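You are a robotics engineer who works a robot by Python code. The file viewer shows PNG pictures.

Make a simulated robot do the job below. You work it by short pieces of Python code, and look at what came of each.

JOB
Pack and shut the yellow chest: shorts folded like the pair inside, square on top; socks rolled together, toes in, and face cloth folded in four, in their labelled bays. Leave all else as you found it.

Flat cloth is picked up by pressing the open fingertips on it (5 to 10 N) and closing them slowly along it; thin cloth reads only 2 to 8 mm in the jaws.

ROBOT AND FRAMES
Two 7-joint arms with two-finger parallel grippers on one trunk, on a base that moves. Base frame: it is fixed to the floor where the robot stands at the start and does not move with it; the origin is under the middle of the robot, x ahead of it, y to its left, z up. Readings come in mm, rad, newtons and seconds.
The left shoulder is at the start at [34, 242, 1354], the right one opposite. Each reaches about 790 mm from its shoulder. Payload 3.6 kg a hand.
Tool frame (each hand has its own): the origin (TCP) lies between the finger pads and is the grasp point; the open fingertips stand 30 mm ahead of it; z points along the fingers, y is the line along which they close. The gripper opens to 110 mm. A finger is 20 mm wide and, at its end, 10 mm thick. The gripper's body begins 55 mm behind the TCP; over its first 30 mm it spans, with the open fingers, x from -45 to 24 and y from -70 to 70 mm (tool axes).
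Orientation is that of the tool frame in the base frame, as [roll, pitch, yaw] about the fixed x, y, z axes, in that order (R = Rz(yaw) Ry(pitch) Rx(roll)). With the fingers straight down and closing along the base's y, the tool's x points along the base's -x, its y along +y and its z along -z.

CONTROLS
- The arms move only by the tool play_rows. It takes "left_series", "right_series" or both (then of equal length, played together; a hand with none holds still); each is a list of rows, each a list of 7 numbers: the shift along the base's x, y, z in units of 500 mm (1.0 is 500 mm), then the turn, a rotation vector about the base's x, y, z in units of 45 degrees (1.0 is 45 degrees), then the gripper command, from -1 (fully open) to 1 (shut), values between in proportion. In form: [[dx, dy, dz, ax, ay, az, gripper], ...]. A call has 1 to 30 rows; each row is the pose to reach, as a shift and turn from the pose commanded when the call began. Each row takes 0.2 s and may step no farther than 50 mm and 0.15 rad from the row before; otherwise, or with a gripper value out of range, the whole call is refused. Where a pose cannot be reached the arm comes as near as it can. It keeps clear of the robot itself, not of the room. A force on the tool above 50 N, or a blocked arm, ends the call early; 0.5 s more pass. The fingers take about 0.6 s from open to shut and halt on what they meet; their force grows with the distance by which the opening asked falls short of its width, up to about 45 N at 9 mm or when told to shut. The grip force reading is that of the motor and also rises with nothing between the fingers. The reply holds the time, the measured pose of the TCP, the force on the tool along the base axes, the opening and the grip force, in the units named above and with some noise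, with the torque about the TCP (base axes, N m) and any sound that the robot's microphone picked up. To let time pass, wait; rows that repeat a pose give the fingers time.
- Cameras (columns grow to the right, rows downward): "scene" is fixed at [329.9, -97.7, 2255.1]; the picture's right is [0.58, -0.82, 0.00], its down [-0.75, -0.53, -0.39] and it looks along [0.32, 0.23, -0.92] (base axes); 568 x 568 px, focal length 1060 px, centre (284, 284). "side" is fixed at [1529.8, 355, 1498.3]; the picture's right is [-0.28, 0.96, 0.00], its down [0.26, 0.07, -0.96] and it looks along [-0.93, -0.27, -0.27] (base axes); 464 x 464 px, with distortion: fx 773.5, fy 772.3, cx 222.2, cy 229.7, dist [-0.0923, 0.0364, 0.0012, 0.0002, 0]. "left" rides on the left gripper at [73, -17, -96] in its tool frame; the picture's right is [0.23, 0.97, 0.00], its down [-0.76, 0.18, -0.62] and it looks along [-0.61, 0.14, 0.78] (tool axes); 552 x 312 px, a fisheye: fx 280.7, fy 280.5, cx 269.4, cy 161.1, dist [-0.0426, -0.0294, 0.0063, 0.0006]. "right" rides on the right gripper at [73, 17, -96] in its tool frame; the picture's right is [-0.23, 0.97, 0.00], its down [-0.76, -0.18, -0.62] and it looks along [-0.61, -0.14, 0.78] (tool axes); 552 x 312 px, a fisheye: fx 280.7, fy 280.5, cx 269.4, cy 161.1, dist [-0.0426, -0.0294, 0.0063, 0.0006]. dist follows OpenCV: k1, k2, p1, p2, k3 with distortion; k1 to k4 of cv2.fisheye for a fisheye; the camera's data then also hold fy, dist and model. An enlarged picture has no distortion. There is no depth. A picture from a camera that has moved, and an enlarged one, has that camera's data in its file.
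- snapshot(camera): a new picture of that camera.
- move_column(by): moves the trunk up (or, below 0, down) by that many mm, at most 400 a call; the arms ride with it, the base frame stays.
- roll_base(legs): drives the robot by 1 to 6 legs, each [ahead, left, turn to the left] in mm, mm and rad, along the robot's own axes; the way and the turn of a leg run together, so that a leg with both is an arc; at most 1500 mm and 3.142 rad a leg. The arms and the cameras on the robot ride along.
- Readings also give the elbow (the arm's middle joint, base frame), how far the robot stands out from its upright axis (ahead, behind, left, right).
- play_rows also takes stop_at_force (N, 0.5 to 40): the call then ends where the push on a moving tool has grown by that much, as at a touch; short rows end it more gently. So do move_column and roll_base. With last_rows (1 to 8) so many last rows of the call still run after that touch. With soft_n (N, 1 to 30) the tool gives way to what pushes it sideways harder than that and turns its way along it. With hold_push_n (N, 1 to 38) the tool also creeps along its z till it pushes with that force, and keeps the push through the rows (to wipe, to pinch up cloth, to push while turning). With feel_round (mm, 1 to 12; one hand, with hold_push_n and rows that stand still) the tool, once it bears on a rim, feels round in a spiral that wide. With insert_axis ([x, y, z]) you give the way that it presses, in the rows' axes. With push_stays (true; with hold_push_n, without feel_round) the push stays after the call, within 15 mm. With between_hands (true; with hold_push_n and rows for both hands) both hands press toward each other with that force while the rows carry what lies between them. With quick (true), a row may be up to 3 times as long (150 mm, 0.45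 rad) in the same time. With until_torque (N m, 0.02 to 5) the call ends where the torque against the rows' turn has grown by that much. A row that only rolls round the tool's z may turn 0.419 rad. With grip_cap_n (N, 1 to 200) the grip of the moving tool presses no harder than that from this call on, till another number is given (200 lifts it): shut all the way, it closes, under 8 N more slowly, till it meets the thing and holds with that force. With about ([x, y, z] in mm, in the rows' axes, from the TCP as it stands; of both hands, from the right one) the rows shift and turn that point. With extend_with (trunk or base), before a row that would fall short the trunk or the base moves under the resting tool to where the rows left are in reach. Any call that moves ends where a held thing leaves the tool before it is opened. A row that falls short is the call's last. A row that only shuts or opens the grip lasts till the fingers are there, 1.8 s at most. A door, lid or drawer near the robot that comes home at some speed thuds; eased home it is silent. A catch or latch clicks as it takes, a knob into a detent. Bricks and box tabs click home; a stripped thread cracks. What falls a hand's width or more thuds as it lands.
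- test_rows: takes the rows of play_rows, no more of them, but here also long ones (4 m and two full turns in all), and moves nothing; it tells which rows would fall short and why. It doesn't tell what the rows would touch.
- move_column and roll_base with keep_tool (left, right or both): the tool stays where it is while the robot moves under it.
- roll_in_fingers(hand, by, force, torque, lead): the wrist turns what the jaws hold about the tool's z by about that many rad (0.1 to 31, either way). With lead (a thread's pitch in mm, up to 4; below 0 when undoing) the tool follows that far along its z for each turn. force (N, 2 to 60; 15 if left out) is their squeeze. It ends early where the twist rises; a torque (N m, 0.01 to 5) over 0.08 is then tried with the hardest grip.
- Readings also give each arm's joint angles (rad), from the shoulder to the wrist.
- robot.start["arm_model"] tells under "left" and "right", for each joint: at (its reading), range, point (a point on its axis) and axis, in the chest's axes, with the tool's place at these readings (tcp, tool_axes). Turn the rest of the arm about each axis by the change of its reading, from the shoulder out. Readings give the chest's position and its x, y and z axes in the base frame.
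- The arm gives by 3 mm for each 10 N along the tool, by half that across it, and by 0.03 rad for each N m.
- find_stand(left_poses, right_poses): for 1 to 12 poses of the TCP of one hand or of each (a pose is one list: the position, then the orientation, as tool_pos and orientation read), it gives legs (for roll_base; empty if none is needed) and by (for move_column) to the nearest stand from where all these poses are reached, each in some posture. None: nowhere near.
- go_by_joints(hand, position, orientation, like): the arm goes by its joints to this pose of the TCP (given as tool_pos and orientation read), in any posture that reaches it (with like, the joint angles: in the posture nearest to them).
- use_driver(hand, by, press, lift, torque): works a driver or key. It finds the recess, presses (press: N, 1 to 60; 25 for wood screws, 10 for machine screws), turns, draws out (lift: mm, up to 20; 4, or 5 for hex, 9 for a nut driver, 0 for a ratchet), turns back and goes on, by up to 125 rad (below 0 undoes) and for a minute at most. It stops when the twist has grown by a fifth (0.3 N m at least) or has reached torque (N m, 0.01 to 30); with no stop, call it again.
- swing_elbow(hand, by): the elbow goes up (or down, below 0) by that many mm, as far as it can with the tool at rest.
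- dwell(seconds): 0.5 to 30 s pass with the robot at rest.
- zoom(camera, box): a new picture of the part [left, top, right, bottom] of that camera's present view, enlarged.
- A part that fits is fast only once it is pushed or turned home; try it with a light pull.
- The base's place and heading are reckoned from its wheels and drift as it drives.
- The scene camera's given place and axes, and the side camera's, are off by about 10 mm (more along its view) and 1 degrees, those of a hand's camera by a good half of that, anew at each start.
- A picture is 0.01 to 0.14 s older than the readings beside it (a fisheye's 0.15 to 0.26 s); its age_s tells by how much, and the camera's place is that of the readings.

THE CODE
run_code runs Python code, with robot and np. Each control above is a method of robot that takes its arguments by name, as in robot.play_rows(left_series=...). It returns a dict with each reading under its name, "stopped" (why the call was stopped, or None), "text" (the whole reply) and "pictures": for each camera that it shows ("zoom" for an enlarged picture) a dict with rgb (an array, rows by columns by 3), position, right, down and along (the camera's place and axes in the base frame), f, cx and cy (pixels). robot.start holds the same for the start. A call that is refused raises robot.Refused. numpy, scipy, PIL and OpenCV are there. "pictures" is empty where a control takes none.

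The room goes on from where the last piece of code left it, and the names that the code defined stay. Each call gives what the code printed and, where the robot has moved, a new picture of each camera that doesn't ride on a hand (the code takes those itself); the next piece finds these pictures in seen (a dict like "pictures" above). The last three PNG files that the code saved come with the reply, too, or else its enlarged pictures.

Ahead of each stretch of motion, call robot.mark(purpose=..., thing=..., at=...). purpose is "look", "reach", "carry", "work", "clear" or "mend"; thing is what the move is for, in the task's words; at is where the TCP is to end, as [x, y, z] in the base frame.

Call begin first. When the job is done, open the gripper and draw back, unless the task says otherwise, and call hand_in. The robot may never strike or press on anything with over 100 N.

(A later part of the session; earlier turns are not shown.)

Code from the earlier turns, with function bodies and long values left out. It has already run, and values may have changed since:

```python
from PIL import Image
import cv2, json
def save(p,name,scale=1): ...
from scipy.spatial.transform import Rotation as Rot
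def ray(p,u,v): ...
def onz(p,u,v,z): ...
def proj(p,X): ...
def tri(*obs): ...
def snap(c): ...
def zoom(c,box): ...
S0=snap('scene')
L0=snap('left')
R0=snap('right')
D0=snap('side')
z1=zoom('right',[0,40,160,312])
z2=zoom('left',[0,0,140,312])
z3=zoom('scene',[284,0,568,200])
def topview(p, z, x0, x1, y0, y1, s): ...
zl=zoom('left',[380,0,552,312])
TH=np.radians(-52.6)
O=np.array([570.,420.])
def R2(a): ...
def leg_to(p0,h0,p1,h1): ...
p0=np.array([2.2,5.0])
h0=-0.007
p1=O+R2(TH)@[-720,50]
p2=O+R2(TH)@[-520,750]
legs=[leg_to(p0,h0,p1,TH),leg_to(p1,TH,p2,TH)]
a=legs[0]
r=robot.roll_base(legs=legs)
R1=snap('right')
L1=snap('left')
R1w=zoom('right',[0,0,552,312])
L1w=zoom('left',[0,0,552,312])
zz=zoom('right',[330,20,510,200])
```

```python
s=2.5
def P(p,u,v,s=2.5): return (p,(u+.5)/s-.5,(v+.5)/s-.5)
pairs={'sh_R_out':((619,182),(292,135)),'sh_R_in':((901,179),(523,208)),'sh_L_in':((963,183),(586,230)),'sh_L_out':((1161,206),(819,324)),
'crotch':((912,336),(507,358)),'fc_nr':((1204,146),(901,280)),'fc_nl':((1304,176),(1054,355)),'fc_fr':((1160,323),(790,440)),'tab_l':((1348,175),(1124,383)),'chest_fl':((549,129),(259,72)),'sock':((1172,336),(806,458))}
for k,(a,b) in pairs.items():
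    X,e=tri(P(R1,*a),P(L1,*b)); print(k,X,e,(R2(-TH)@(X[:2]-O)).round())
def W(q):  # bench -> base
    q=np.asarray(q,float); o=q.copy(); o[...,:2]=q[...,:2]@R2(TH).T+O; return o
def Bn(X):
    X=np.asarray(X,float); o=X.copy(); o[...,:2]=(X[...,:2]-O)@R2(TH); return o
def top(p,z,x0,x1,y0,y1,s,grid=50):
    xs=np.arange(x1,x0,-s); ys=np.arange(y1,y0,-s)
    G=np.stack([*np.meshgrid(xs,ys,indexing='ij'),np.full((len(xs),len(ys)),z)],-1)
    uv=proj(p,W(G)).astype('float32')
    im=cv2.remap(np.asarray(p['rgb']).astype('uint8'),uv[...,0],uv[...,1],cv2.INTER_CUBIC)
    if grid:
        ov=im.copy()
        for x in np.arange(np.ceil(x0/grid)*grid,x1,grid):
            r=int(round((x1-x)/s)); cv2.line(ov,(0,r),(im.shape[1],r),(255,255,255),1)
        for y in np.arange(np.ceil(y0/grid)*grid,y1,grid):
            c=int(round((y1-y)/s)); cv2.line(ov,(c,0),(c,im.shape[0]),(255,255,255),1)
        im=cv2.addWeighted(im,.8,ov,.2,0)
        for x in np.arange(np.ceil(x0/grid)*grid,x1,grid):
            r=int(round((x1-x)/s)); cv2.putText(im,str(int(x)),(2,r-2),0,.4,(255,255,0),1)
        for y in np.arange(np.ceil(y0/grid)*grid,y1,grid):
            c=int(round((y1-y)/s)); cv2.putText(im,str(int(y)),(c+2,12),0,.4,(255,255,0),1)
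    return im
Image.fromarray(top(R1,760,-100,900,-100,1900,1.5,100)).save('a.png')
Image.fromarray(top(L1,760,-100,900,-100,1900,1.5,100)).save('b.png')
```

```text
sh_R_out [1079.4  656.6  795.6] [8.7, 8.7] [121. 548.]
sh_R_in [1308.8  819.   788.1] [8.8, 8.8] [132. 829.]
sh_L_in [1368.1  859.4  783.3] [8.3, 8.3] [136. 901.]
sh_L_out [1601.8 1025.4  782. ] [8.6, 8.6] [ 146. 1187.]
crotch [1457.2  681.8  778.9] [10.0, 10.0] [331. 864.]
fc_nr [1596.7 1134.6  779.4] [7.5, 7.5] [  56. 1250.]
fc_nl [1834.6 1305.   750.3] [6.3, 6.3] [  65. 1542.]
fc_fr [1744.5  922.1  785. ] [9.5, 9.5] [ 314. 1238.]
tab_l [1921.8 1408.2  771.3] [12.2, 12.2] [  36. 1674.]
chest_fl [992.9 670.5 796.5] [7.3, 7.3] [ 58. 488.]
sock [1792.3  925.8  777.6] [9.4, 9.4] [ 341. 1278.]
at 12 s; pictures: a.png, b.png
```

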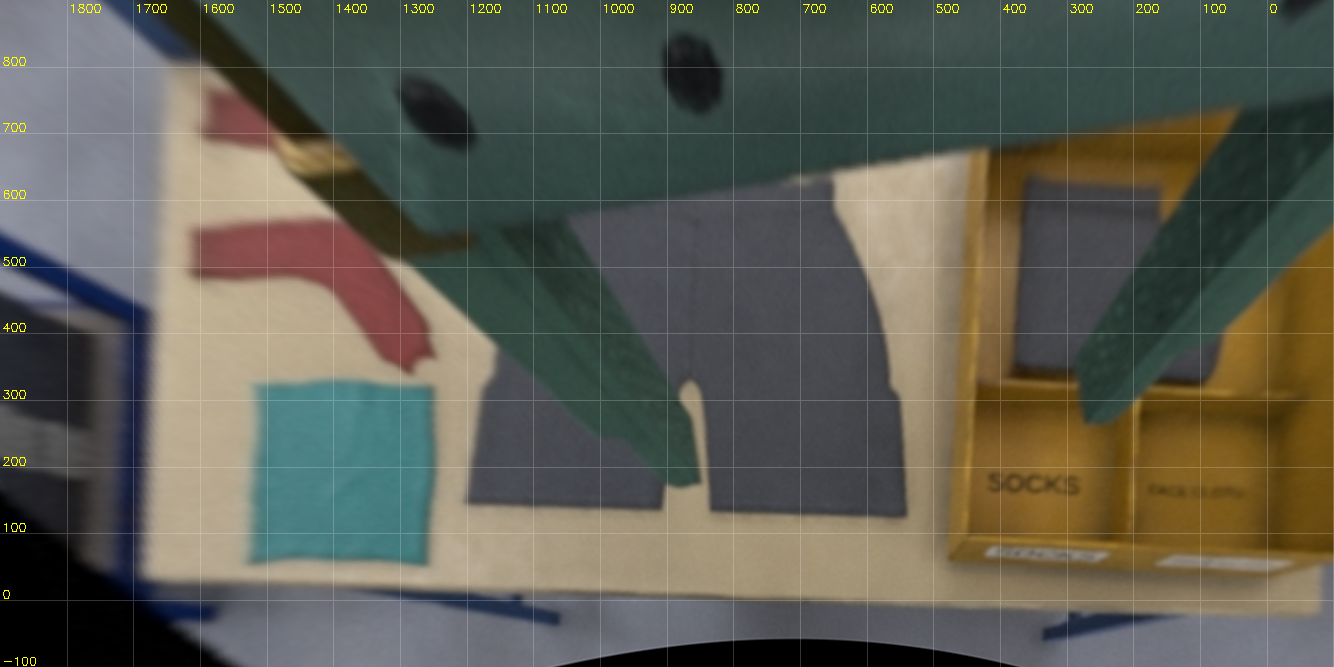

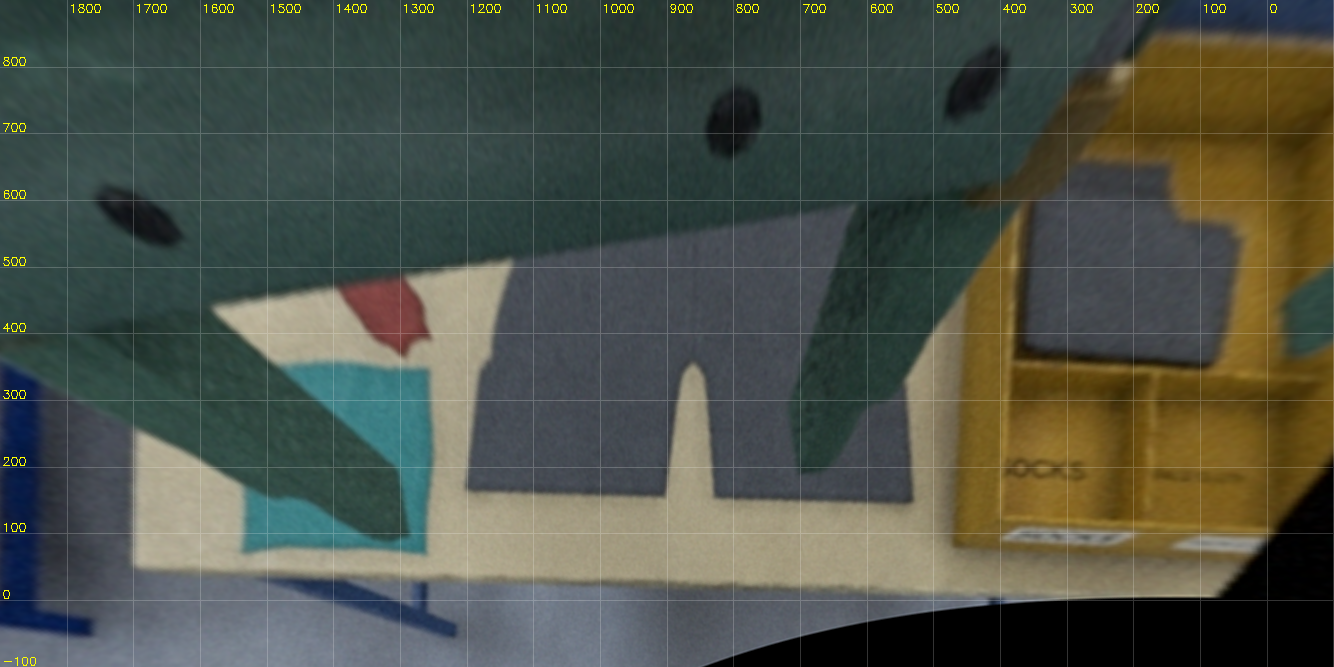

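```python
def enh(p,name,scale=2,lo=0.5,hi=99.5,gam=1):
    a=np.asarray(p['rgb']).astype(float); l,h=np.percentile(a,[lo,hi]); a=(np.clip((a-l)/(h-l),0,1)**gam*255).astype('uint8')
    im=Image.fromarray(a); im.resize((int(im.width*scale),int(im.height*scale)),Image.LANCZOS).save(name)
za=zoom('left',[5,70,95,170]); enh(za,'a.png',2)
zb=zoom('right',[110,130,230,230]); enh(zb,'b.png',2)
zc=zoom('scene',[295,50,505,200]); enh(zc,'c.png',2)
for z in (za,zb,zc): print(z['f'],z['rgb'].shape)
```

```text
531.2 (552, 552, 3)
1040.3 (552, 552, 3)
2866.8 (568, 568, 3)
at 12 s; pictures: a.png, b.png, c.png
```

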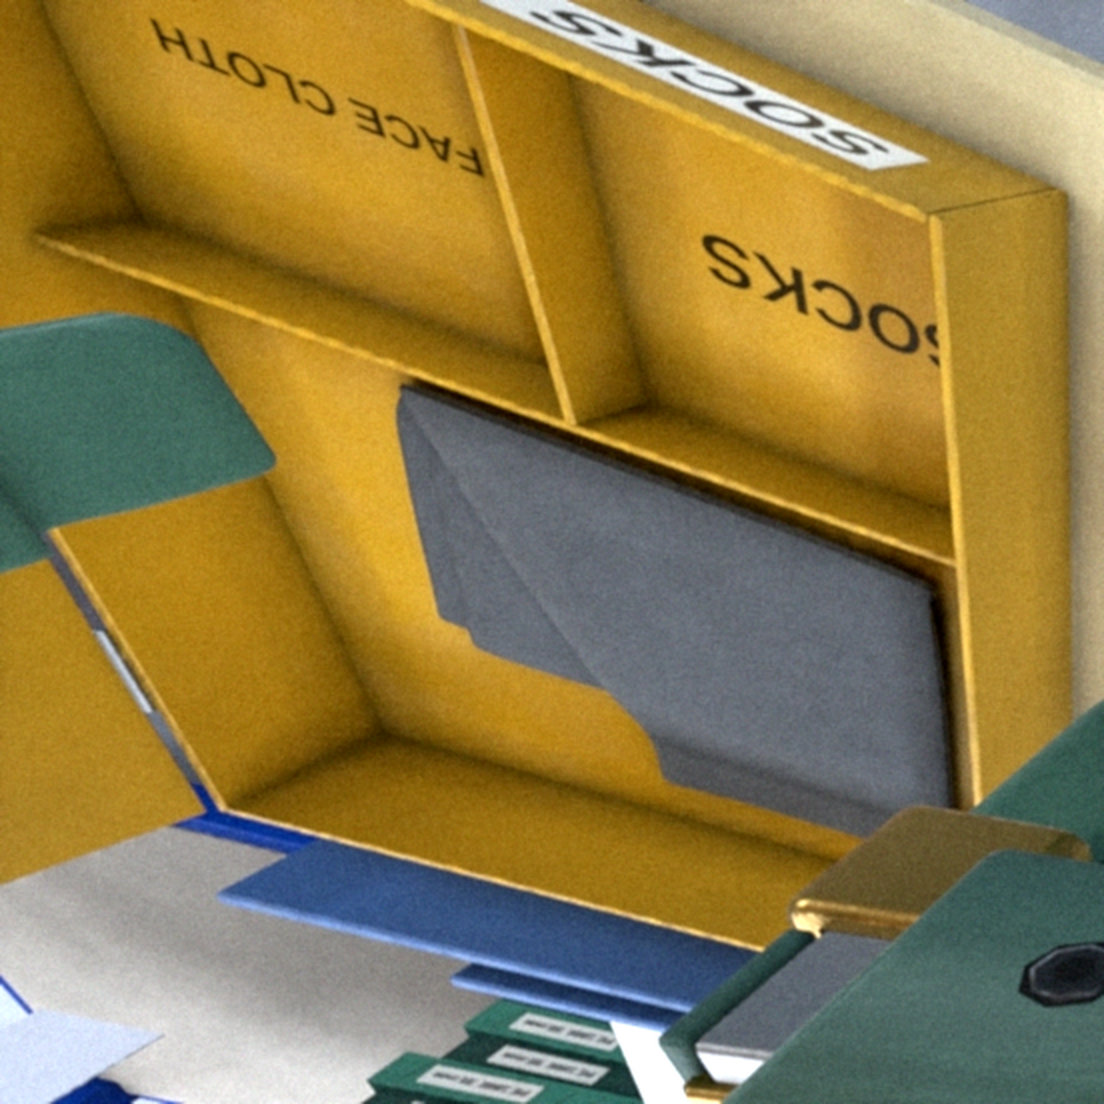

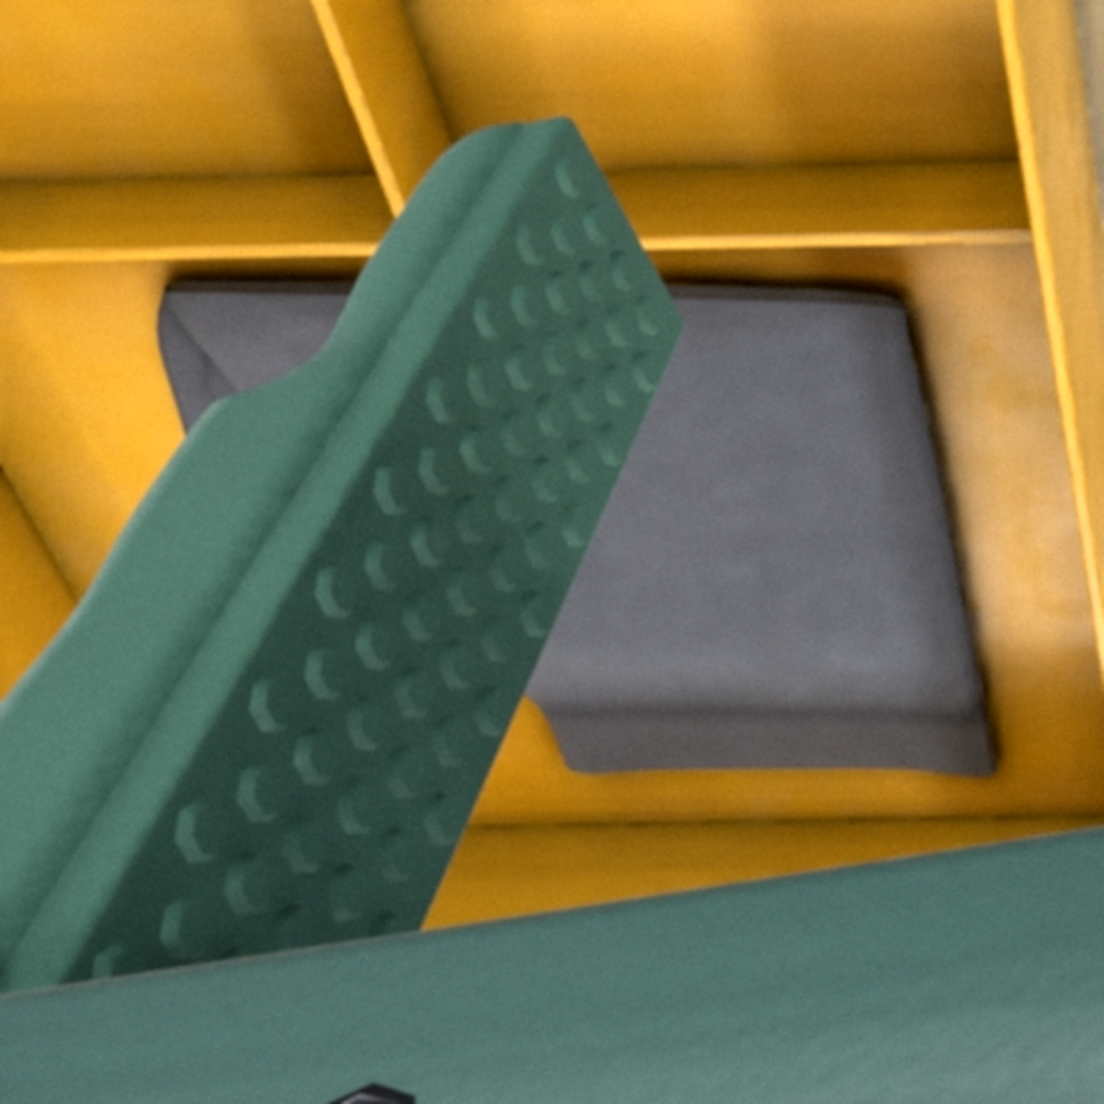

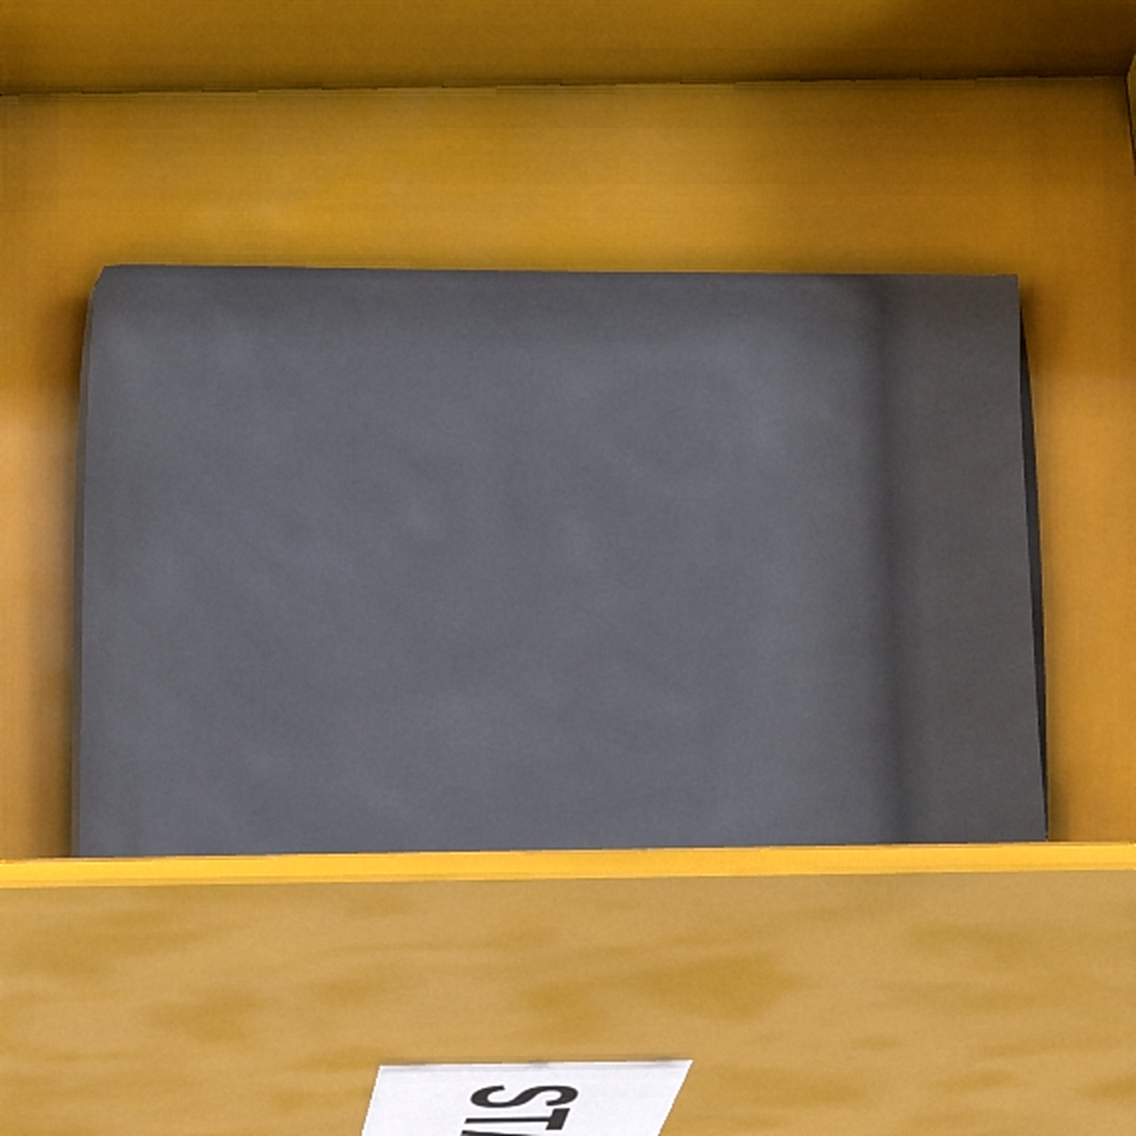

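```python
a=top(za,790,250,750,0,500,0.8,50); b=top(zb,790,250,750,0,500,0.8,50)
Image.fromarray(np.hstack([a,b])).save('a.png')
def Rb(yaw=0,pitch=0,roll=0):
    # tool orientation: fingers down, tool x toward robot; yaw about z (bench), pitch>0 leans fingers forward (+x'), roll>0 leans fingers to +y'
    R0_=np.diag([-1.,1,-1])
    return Rot.from_euler('z',TH).as_matrix()@Rot.from_euler('x',np.radians(roll)).as_matrix()@Rot.from_euler('y',-np.radians(pitch)).as_matrix()@Rot.from_euler('z',np.radians(yaw)).as_matrix()@R0_
def pose(q,R): return [*W(q).tolist(),*Rot.from_matrix(R).as_euler('xyz').tolist()]
for x in [200,400,500,600,700]:
    for pit in [0,30]:
        r=robot.find_stand(left_poses=[pose([x,1000,810],Rb(0,pit))])
        print(x,pit,r['text'])
```

```text
200 0 legs: [[150.0, 0.0, 0.0]]
by: -200.0
200 30 legs: []
by: -300.0
400 0 legs: [[300.0, 0.0, 0.0]]
by: -300.0
400 30 legs: [[150.0, 0.0, 0.0]]
by: -400.0
500 0 legs: [[300.0, 75.0, 0.0], [0.0, 0.0, -0.524]]
by: -300.0
500 30 legs: [[300.0, 0.0, 0.0]]
by: -300.0
600 0 legs: [[375.0, 225.0, 0.0], [0.0, 0.0, -1.047]]
by: -200.0
600 30 legs: [[300.0, 75.0, 0.0], [0.0, 0.0, -0.524]]
by: -300.0
700 0 legs: None
by: None
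700 30 legs: [[375.0, 225.0, 0.0], [0.0, 0.0, -1.047]]
by: -200.0
at 12 s; pictures: scene, side, a.png
```

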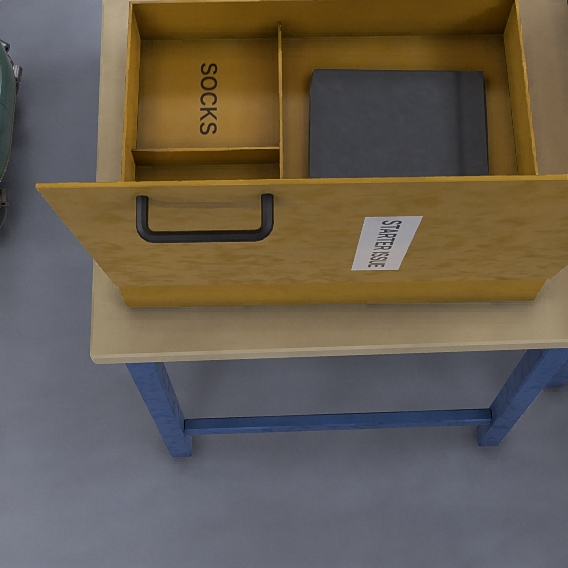

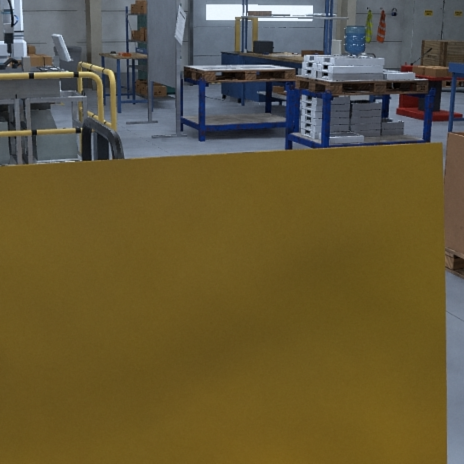

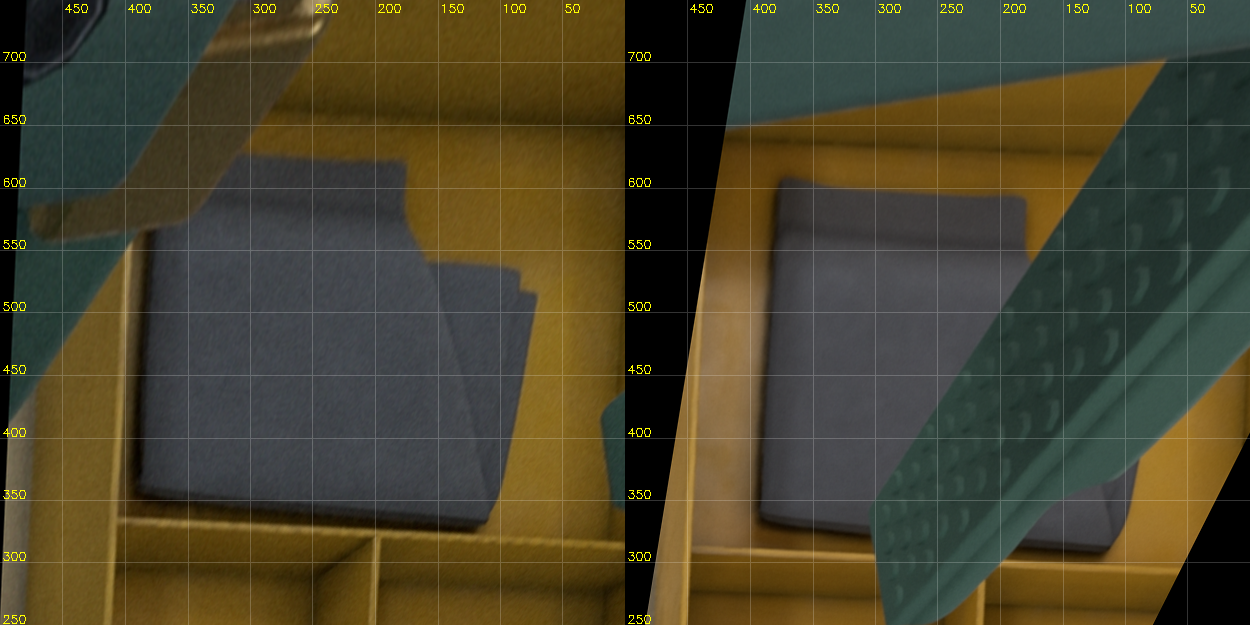

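```python
st=robot.snapshot(camera='right')
print(st.keys())
RX=np.array([854.7,1274.8]); RH=-0.979
def toRobot(X):
    X=np.asarray(X,float); o=X.copy(); o[...,:2]=(X[...,:2]-RX)@R2(RH); return o
print('robot in bench',Bn([*RX,0]),np.degrees(RH-TH))
for p,(u,v) in [(R1w,(440,204)),(R1w,(385,195)),(R1w,(487,190)),(L1w,(440,236)),(L1w,(360,188))]:
    print([toRobot(onz(p,u/1.5,v/1.5,z)).round() for z in (0,100,200,300)])
zr=zoom('right',[200,0,380,60]); zl=zoom('left',[180,0,360,60])
print(zr['f'],zr['cx'],zr['cy'])
a=np.hstack([R1w['rgb'][:160,200:380],L1w['rgb'][:160,190:370]])
Image.fromarray(a.astype('uint8')).resize((360*4,160*4),Image.LANCZOS).save('a.png')
save(D0,'b.png',2)
```

```text
dict_keys(['stopped', 'text', 'taken', 'pictures'])
robot in bench [-506.14571606  745.35471026    0.        ] -3.492568143307589
[array([168.,  28.,   0.]), array([184.,  19., 100.]), array([200.,  10., 200.]), array([216.,   1., 300.])]
[array([ 133., -249.,    0.]), array([ 152., -239.,  100.]), array([ 170., -229.,  200.]), array([ 189., -218.,  300.])]
[array([123., 257.,   0.]), array([142., 232., 100.]), array([161., 207., 200.]), array([181., 182., 300.])]
[array([166., 235.,   0.]), array([177., 229., 100.]), array([187., 223., 200.]), array([198., 217., 300.])]
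[array([ 188., -217.,    0.]), array([ 197., -193.,  100.]), array([ 206., -168.,  200.]), array([ 215., -143.,  300.])]
700.8 205.9 661.0
at 12 s; pictures: a.png, b.png
```

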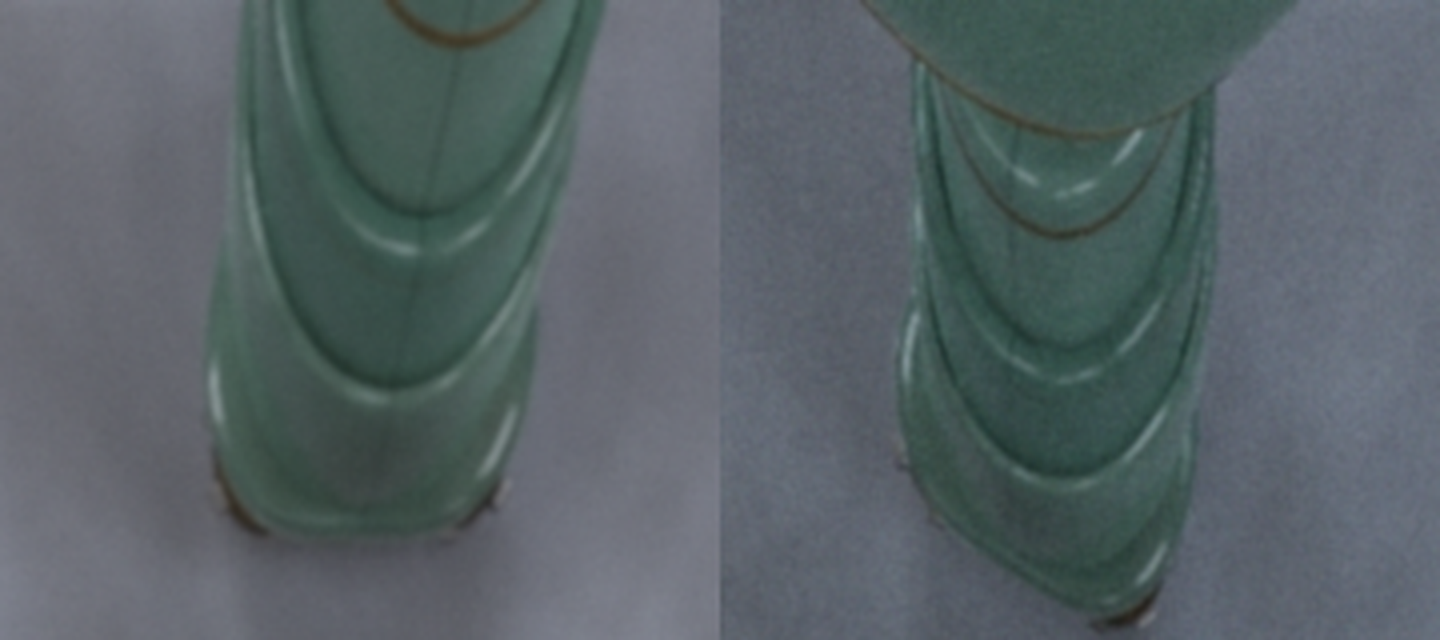

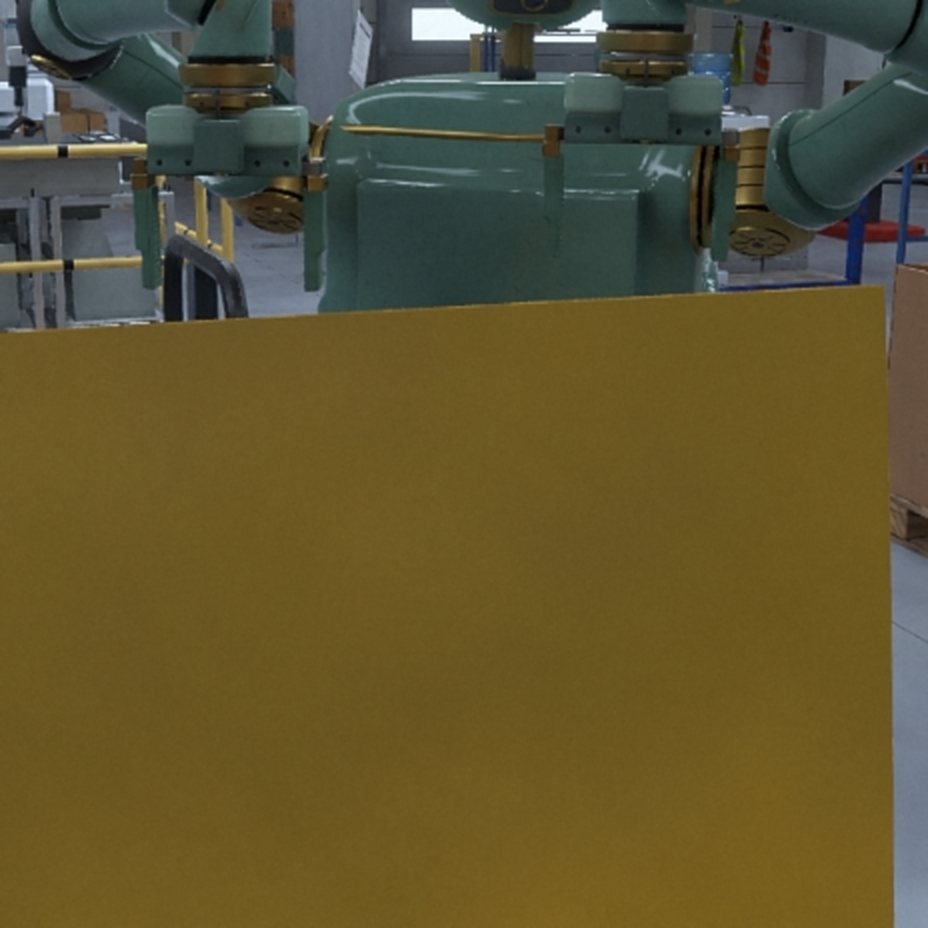

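```python
for a,b in [((400,388),(1003,447)),((425,215),(1010,325)),((460,42),(1012,222))]:
    X,e=tri((R1w,200+a[0]/4,a[1]/4),(L1w,190+(b[0]-720)/4,b[1]/4)); print(toRobot(X).round(),e)
# torso ring in left view
for u,v in [(1090,136),(1000,120),(920,70)]:
    print([toRobot(onz(L1w,190+(u-720)/4,v/4,z)).round() for z in (1000,1100,1150,1200)])
AM=robot.start['arm_model']
def fk(hand,q,full=False):
    m=AM[hand]; T=np.eye(4); pts=[]; axs=[]
    for i in range(7):
        a=np.array(m['axis'][i]); a=a/np.linalg.norm(a); p=np.array(m['point'][i])
        pts.append(T[:3,:3]@p+T[:3,3]); axs.append(T[:3,:3]@a)
        R=Rot.from_rotvec(a*(q[i]-m['at'][i])).as_matrix(); A=np.eye(4); A[:3,:3]=R; A[:3,3]=p-R@p; T=T@A
    Rt=T[:3,:3]@np.array(m['tool_axes']).T; pt=T[:3,:3]@np.array(m['tcp'])+T[:3,3]
    return (pt,Rt,np.array(pts),np.array(axs)) if full else (pt,Rt)
s0=robot.start; C=np.array(s0['chest axes']); cp=np.array(s0['chest position'])
for h in ('left','right'):
    p,R=fk(h,s0[h+'_joint angles']); print(C.T@p+cp,C@p+cp,s0[h+'_tool_pos'],Rot.from_matrix(C.T@R).as_euler('xyz'))
    p,R,pts,axs=fk(h,np.zeros(7),True); print(p.round(),R.round(2),pts.round(),axs.round(2),sep='\n')
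```

```text
[158.  -4. 581.] [4.8, 4.8]
[111.  -5. 694.] [6.8, 6.8]
[ 94.  -3. 788.] [8.8, 8.8]
[array([ 135.,   71., 1000.]), array([ 175.,   88., 1100.]), array([ 195.,   96., 1150.]), array([ 215.,  104., 1200.])]
[array([ 150.,   32., 1000.]), array([ 186.,   57., 1100.]), array([ 205.,   69., 1150.]), array([ 223.,   82., 1200.])]
[array([ 154.,   -4., 1000.]), array([ 190.,   29., 1100.]), array([ 208.,   45., 1150.]), array([ 226.,   61., 1200.])]
[ 386.16714641  178.89842083 1370.82516815] [ 383.7497083   178.89230073 1400.12683573] [386.7, 178.6, 1370.5] [ 3.14059651  0.00416177 -2.9181011 ]
[  20.  242. -790.]
[[-1.  0.  0.]
 [ 0.  1.  0.]
 [-0.  0. -1.]]
[[  19.  174.    0.]
 [  19.  242.    0.]
 [  19.  242.  -93.]
 [  49.  242. -312.]
 [  20.  242. -404.]
 [  20.  242. -600.]
 [  20.  242. -655.]]
[[ 0.   -1.   -0.  ]
 [ 1.    0.    0.  ]
 [-0.   -0.    1.  ]
 [-0.   -1.   -0.  ]
 [-0.   -0.    1.  ]
 [-0.   -0.87  0.5 ]
 [-0.   -0.    1.  ]]
[ 470.33209395 -105.05084662 1339.09658288] [ 470.15890128 -105.05128509 1375.08453418] [470.4, -104.7, 1338.3] [-3.13975089 -0.00463729 -2.92471704]
[  20. -242. -790.]
[[-1. -0.  0.]
 [ 0.  1.  0.]
 [-0.  0. -1.]]
[[  19. -174.    0.]
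 [  19. -242.    0.]
 [  20. -242.  -93.]
 [  49. -242. -312.]
 [  20. -242. -404.]
 [  20. -242. -600.]
 [  20. -242. -655.]]
[[ 0.   -1.   -0.  ]
 [-1.   -0.   -0.  ]
 [ 0.    0.   -1.  ]
 [ 0.   -1.   -0.  ]
 [ 0.    0.   -1.  ]
 [ 0.   -0.87 -0.5 ]
 [ 0.    0.   -1.  ]]
at 12 s; pictures: none, as the robot has not moved
```

```python
ST=dict(r)  # placeholder
CUR={'left':(np.array([1220.6,1053.7,1370.0]),Rot.from_euler('xyz',[3.142,0.004,2.386]).as_matrix()),'right':(np.array([1032.6,825.5,1338.3]),Rot.from_euler('xyz',[-3.14,-0.007,2.382]).as_matrix())}
ims=[];FZ={}
for h,p in (('left',L1),('right',R1)):
    t,R=CUR[h]; row=[]
    print(h,R.T@(p['position']-t),R.T@p['right'],R.T@p['down'],R.T@p['along'])
    for sy in (-1,1):
        c=proj(p,t+R@[0,55*sy,15]); z=zoom(h,[int(c[0]-45),int(c[1]-45),int(c[0]+45),int(c[1]+45)]); FZ[h,sy]=z
        im=np.array(z['rgb']).astype('uint8').copy()
        for x in (-10,10):
            for y in (55,65):
                for zz_ in (30,0):
                    u=proj(z,t+R@[x,y*sy,zz_]); cv2.circle(im,(int(round(u[0])),int(round(u[1]))),3,(255,0,0) if y==55 else (255,255,0),-1)
        row.append(im)
    ims.append(np.hstack(row))
Image.fromarray(np.vstack(ims)).save('a.png')
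```

```text
left [ 72.50260841 -17.32001423 -95.58372707] [ 2.24912328e-01  9.74457325e-01 -5.96590241e-04] [-0.76277005  0.17565249 -0.62232551] [-0.60617966  0.14047366  0.78287382]
right [ 72.8185272   16.42213965 -95.91890025] [-0.22893394  0.97340984  0.00104724] [-0.7613681  -0.17849423 -0.62326132] [-0.60645885 -0.1434978   0.78210351]
at 12 s; pictures: a.png
```

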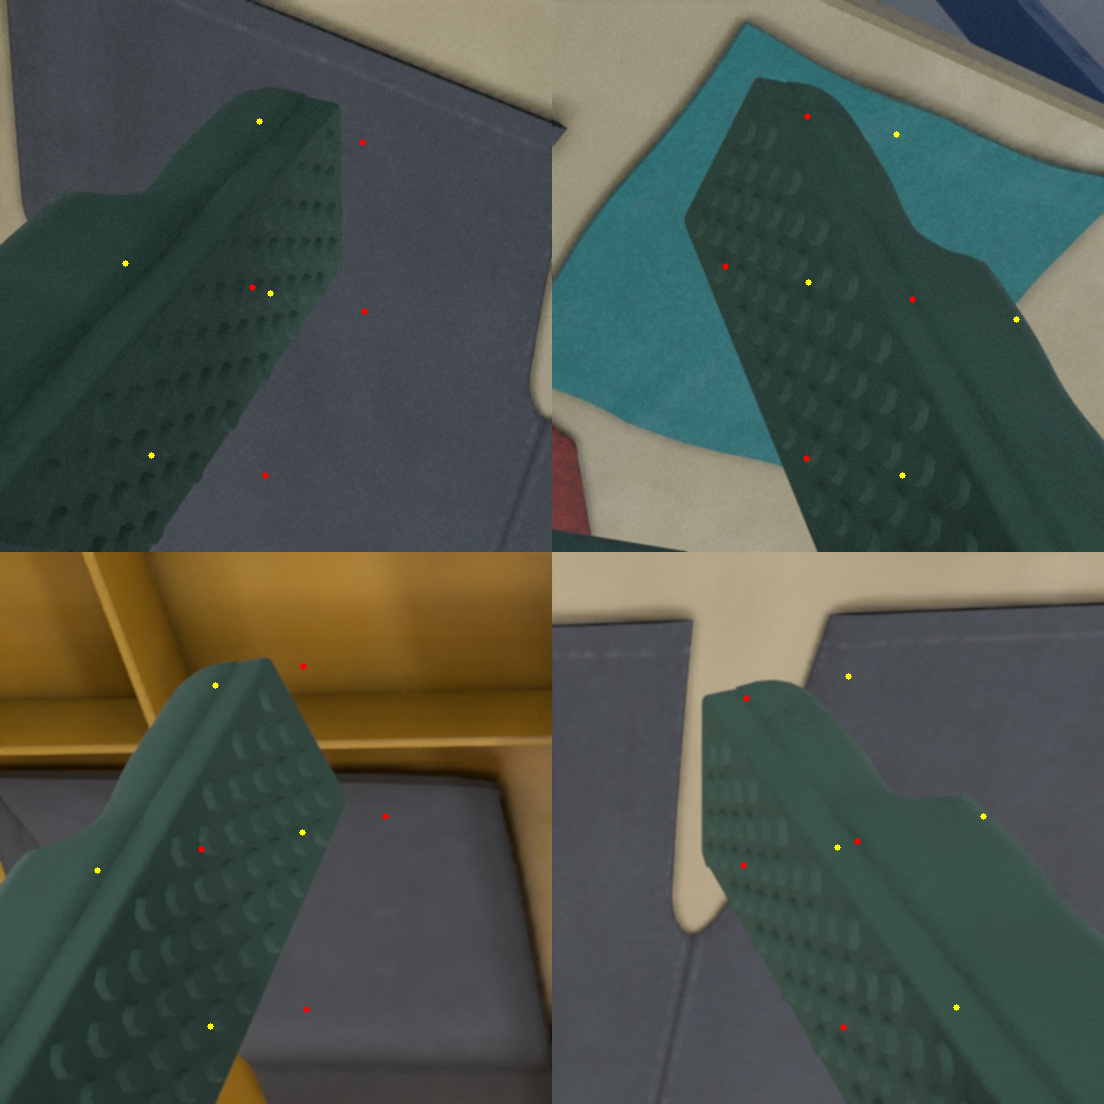

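```python
from scipy.optimize import least_squares
CAL={'left':np.zeros(6),'right':np.zeros(6)}
def fix(p,h,c=None):
    c=CAL[h] if c is None else c
    q=dict(p); A=np.array([p['right'],p['down'],p['along']],float).T
    U,_,Vt=np.linalg.svd(A); A=U@Vt
    q['position']=np.array(p['position'])+A@c[:3]; A2=A@Rot.from_rotvec(c[3:]).as_matrix()
    q['right'],q['down'],q['along']=A2.T; return q
# tool frames from exact camera data
NOM={}
for h,sg in (('left',-1),('right',1)):
    t,R=CUR[h]; p=L1 if h=='left' else R1
    NOM[h]=(t,R)
FO=[('left',-1,1,(339,103)),('left',-1,-1,(342,264)),('left',1,1,(207,77)),('left',1,-1,(133,219)),
    ('right',-1,1,(268,106)),('right',-1,-1,(346,247)),('right',1,1,(151,144)),('right',1,-1,(152,308))]
# tracks: name -> list of (hand,picture,u,v); flat = lies on the bench top
TR={k:[('right',*P(R1,*a)),('left',*P(L1,*b))] for k,(a,b) in pairs.items()}
FLAT={k:2.0 for k in ['sh_R_out','sh_R_in','sh_L_in','sh_L_out','crotch','fc_nr','fc_fr','fc_nl']}; FLAT['chest_fl']=0
def bundle(TR,FLAT,zprior=None,verbose=True):
    names=list(TR); X0=[tri(*[(fix(p,h),u,v) for h,p,u,v in TR[k]])[0] for k in names]
    def res(x):
        c={'left':x[:6],'right':x[6:12]}; hw=x[12]; zt=x[13]; X=x[14:].reshape(-1,3); o=[]
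        for h in c: o+=list(c[h][:3]/4)+list(c[h][3:]/np.radians(.6))
        o.append((hw-10)/1)
        if zprior: o.append((zt-zprior)/2)
        for h,sy,sx,uv in FO:
            t,R=NOM[h]; o+=list((proj(fix(FZ[h,sy],h,c[h]),t+R@[sx*hw,55*sy,30])-uv)/4)
        for k,Xk in zip(names,X):
            for h,p,u,v in TR[k]:
                q=fix(p,h,c[h]); o_,d=ray(q,u,v); w=Xk-o_; dist=np.linalg.norm(w)
                o+=list(np.cross(d,w)/np.hypot(dist*0.0015,1.2))
            if k in FLAT: o.append((Xk[2]-zt-FLAT[k])/1.5)
        return np.array(o)
    s=least_squares(res,np.r_[CAL['left'],CAL['right'],10,780,np.ravel(X0)],x_scale='jac')
    x=s.x; cov=np.linalg.inv(s.jac.T@s.jac); sd=np.sqrt(np.diag(cov))
    if verbose:
        print('cost',s.cost,len(s.fun)); 
        for i,h in enumerate(('left','right')): print(h,x[6*i:6*i+3].round(1),np.degrees(x[6*i+3:6*i+6]).round(2),sd[6*i:6*i+3].round(1),np.degrees(sd[6*i+3:6*i+6]).round(2))
        print('hw',x[12],'zt',x[13],sd[13])
        for k,Xk in zip(names,x[14:].reshape(-1,3)): print(k,Bn(Xk).round(1))
    return x
x=bundle(TR,FLAT); CAL['left']=x[:6]; CAL['right']=x[6:12]; ZT=x[13]
```

```text
cost 18.531976778456812 104
left [ 1.9  7.  -2.6] [ 0.75  0.63 -0.  ] [1.1 1.  0.6] [0.36 0.37 0.17]
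right [ 0.7 -0.9 -1.4] [-0.83  1.22  0.1 ] [0.7 1.  0.6] [0.38 0.22 0.16]
hw 9.561290232440218 zt 800.4382524608511 11.571073191709354
sh_R_out [121.3 560.5 802.7]
sh_R_in [127.1 838.8 802.4]
sh_L_in [128.8 908.6 802.2]
sh_L_out [ 136.4 1190.4  802.5]
crotch [317.3 873.3 802.1]
fc_nr [  47.  1249.3  802.4]
fc_nl [  45.7 1507.5  802. ]
fc_fr [ 303.4 1243.7  802.9]
tab_l [  22.1 1654.4  806.2]
chest_fl [ 59.5 499.3 800.8]
sock [ 321.  1275.1  807.1]
at 12 s; pictures: none, as the robot has not moved
```

```python
for h,p,pts in (('right',R1,[(139,161),(400,84),(700,56),(1000,70),(1200,118),(1348,175)]),('left',L1,[(200,8),(500,80),(800,200),(1124,383)])):
    print(h,[Bn(onz(fix(p,h),u/2.5-.3,v/2.5-.3,ZT)).round()[:2].tolist() for u,v in pts])
Image.fromarray(top(fix(R1,'right'),800,-100,900,-100,1900,1.5,100)).save('a.png')
Image.fromarray(top(fix(L1,'left'),800,-100,900,-100,1900,1.5,100)).save('b.png')
for zz_ in (800,815,830):
    print(zz_,[Bn(onz(fix(za,'left'),u/2,v/2,zz_)).round()[:2].tolist() for u,v in [(403,387),(932,600),(665,778),(440,617),(475,643)]],
      [Bn(onz(fix(zb,'right'),u/2,v/2,zz_)).round()[:2].tolist() for u,v in [(168,292),(902,308),(570,770),(995,775)]])
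def T2(a,b): X,e=tri((fix(za,'left'),a[0]/2,a[1]/2),(fix(zb,'right'),b[0]/2,b[1]/2)); return Bn(X).round(),e
print('fold R',T2((403,387),(168,292)),'fold L',T2((932,600),(902,308)),'waist R',T2((665,778),(570,770)),'divider T',T2((572,425),(410,247)),'div L',T2((953,563),(1030,237)))
```

```text
right [[-15.0, -11.0], [-10.0, 362.0], [-0.0, 644.0], [3.0, 939.0], [13.0, 1236.0], [19.0, 1660.0]]
left [[-5.0, 387.0], [4.0, 774.0], [12.0, 1100.0], [28.0, 1664.0]]
800 [[321.0, 136.0], [355.0, 407.0], [595.0, 205.0], [496.0, 100.0], [511.0, 115.0]] [[321.0, 138.0], [348.0, 411.0], [599.0, 204.0], [617.0, 397.0]]
815 [[310.0, 152.0], [343.0, 418.0], [578.0, 220.0], [481.0, 117.0], [495.0, 132.0]] [[311.0, 150.0], [337.0, 416.0], [582.0, 213.0], [600.0, 402.0]]
830 [[299.0, 169.0], [332.0, 428.0], [560.0, 235.0], [466.0, 135.0], [480.0, 149.0]] [[300.0, 161.0], [326.0, 421.0], [565.0, 223.0], [583.0, 407.0]]
fold R (array([316., 143., 807.]), [0.1, 0.1]) fold L (array([346., 413., 807.]), [2.9, 2.9]) waist R (array([596., 204., 800.]), [1.4, 1.4]) divider T (array([281., 260., 840.]), [0.1, 0.1]) div L (array([250., 489., 898.]), [1.3, 1.3])
at 12 s; pictures: a.png, b.png
```

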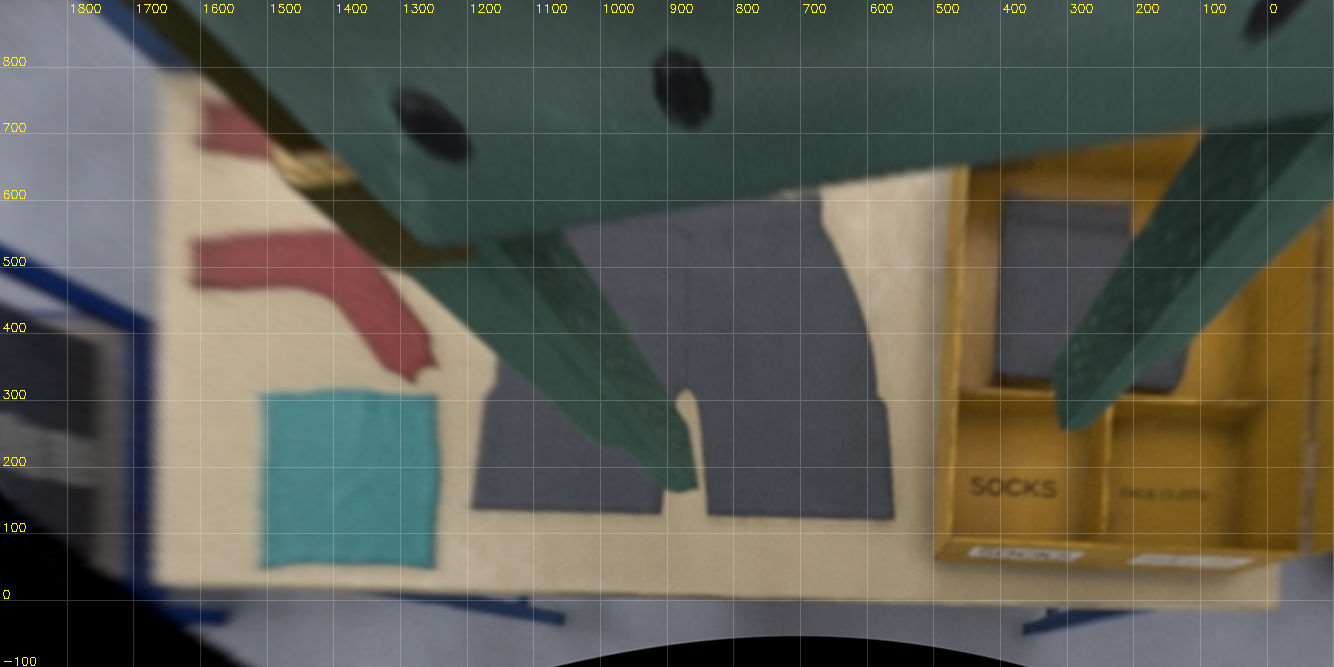

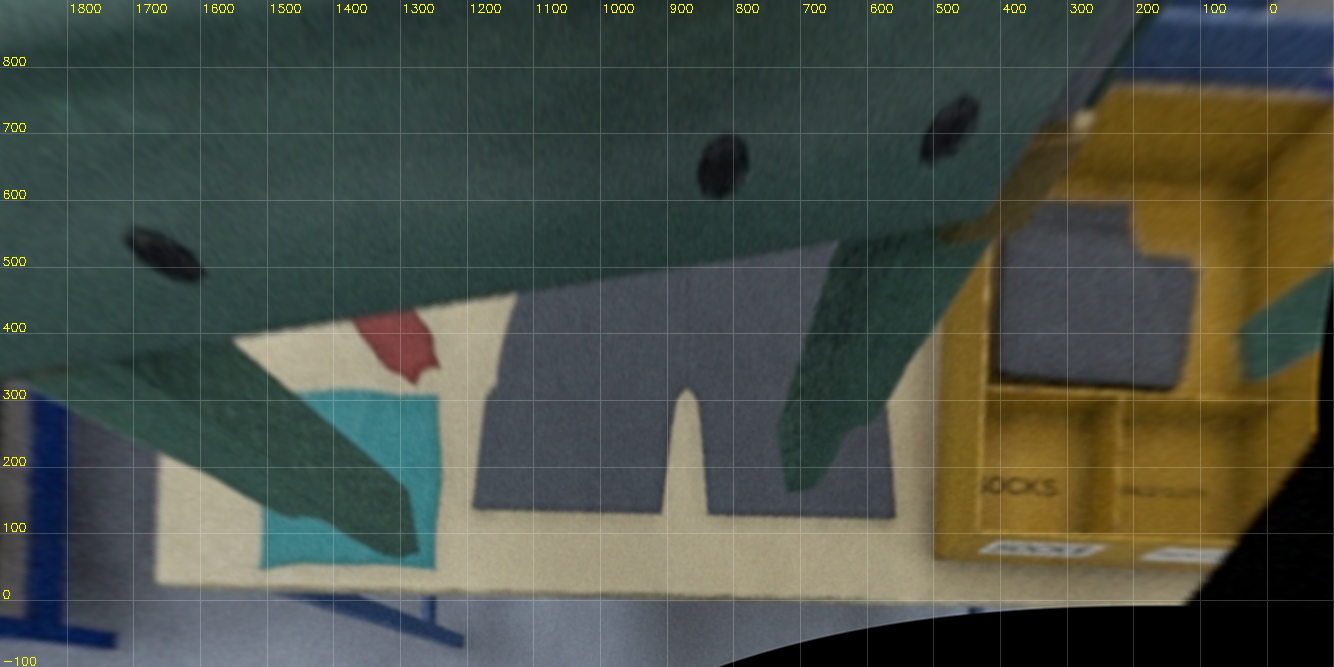

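```python
O=W([-16.,-11,0])[:2]; TH=TH-np.radians(1.35)
for k,Xk in zip(TR,x[14:].reshape(-1,3)): print(k,Bn(Xk).round(1))
print('robot',Bn([*RX,0]),np.degrees(RH-TH))
def Rl(yaw=0,pitch=0,roll=0):
    # in bench axes. yaw about z; pitch>0 leans fingers to +x'; roll>0 leans fingers to +y'
    return Rot.from_euler('x',np.radians(roll)).as_matrix()@Rot.from_euler('y',-np.radians(pitch)).as_matrix()@Rot.from_euler('z',np.radians(yaw)).as_matrix()@np.diag([-1.,1,-1])
def Rz(a): return Rot.from_euler('z',a).as_matrix()
ST={'left_tool_pos':CUR['left'][0],'right_tool_pos':CUR['right'][0],'left_orientation':[3.142,0.004,2.386],'right_orientation':[-3.14,-0.007,2.382],
    'robot x, y, heading':[854.7,1274.8,-0.979],'chest position':[864.6,1261.9,1354.8],'left_grip_width':110,'right_grip_width':110,
    'left_joint angles':s0['left_joint angles'],'right_joint angles':s0['right_joint angles']}
def cur(h): return Bn(ST[h+'_tool_pos']),Rz(-TH)@Rot.from_euler('xyz',ST[h+'_orientation']).as_matrix()
def stand():
    a=ST['robot x, y, heading']; b=Bn([a[0],a[1],0]); return b[0],b[1],np.degrees(a[2]-TH),ST['chest position'][2]
def row(h,p,R,g):
    p0,R0_=cur(h); d=Rz(TH)@(np.array(p,float)-p0); rv=Rz(TH)@Rot.from_matrix(R@R0_.T).as_rotvec()
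    return [*(d/500).tolist(),*(rv/(np.pi/4)).tolist(),float(g)]
def virt(st,p,R):
    # pose seen from the hypothetical stand st -> same pose relative to the present stand
    x,y,hd,z=st; x0,y0,h0,z0=stand(); A=Rz(np.radians(h0-hd))
    return A@(np.array(p,float)-[x,y,z])+[x0,y0,z0],A@R
def tst(st,L=None,Rr=None):
    kw={}
    if L: kw['left_series']=[row('left',*virt(st,p,R),-1) for p,R in L]
    if Rr: kw['right_series']=[row('right',*virt(st,p,R),-1) for p,R in Rr]
    try: return robot.test_rows(**kw)['text']
    except robot.Refused as e: return 'REF '+str(e)
st=(-175,1040,-8,1080)
print(tst(st,L=[([450,1150,1000],Rl(90,20)),([540,1080,900],Rl(180,35)),([540,1080,828],Rl(180,35))],Rr=[([200,1000,1000],Rl(-45)),([155,1185,900],Rl(-90)),([155,1185,832],Rl(-90))]))
print(tst(st,L=[([450,1150,1000],Rl(0,20)),([540,1080,900],Rl(0,35)),([540,1080,828],Rl(0,35))]))
```

```text
sh_R_out [123.8 574.5 802.7]
sh_R_in [123.1 852.9 802.4]
sh_L_in [123.1 922.8 802.2]
sh_L_out [ 124.1 1204.6  802.5]
crotch [312.4 891.9 802.1]
fc_nr [  33.3 1261.4  802.4]
fc_nl [  26.  1519.6  802. ]
fc_fr [ 289.8 1261.8  802.9]
tab_l [-1.1000e+00  1.6659e+03  8.0620e+02]
chest_fl [ 63.5 511.9 800.8]
sock [ 306.6 1293.7  807.1]
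robot [-507.82920553  744.59705125    0.        ] -2.14256814330759
every row is in reach
every row is in reach
at 12 s; pictures: scene, side
```

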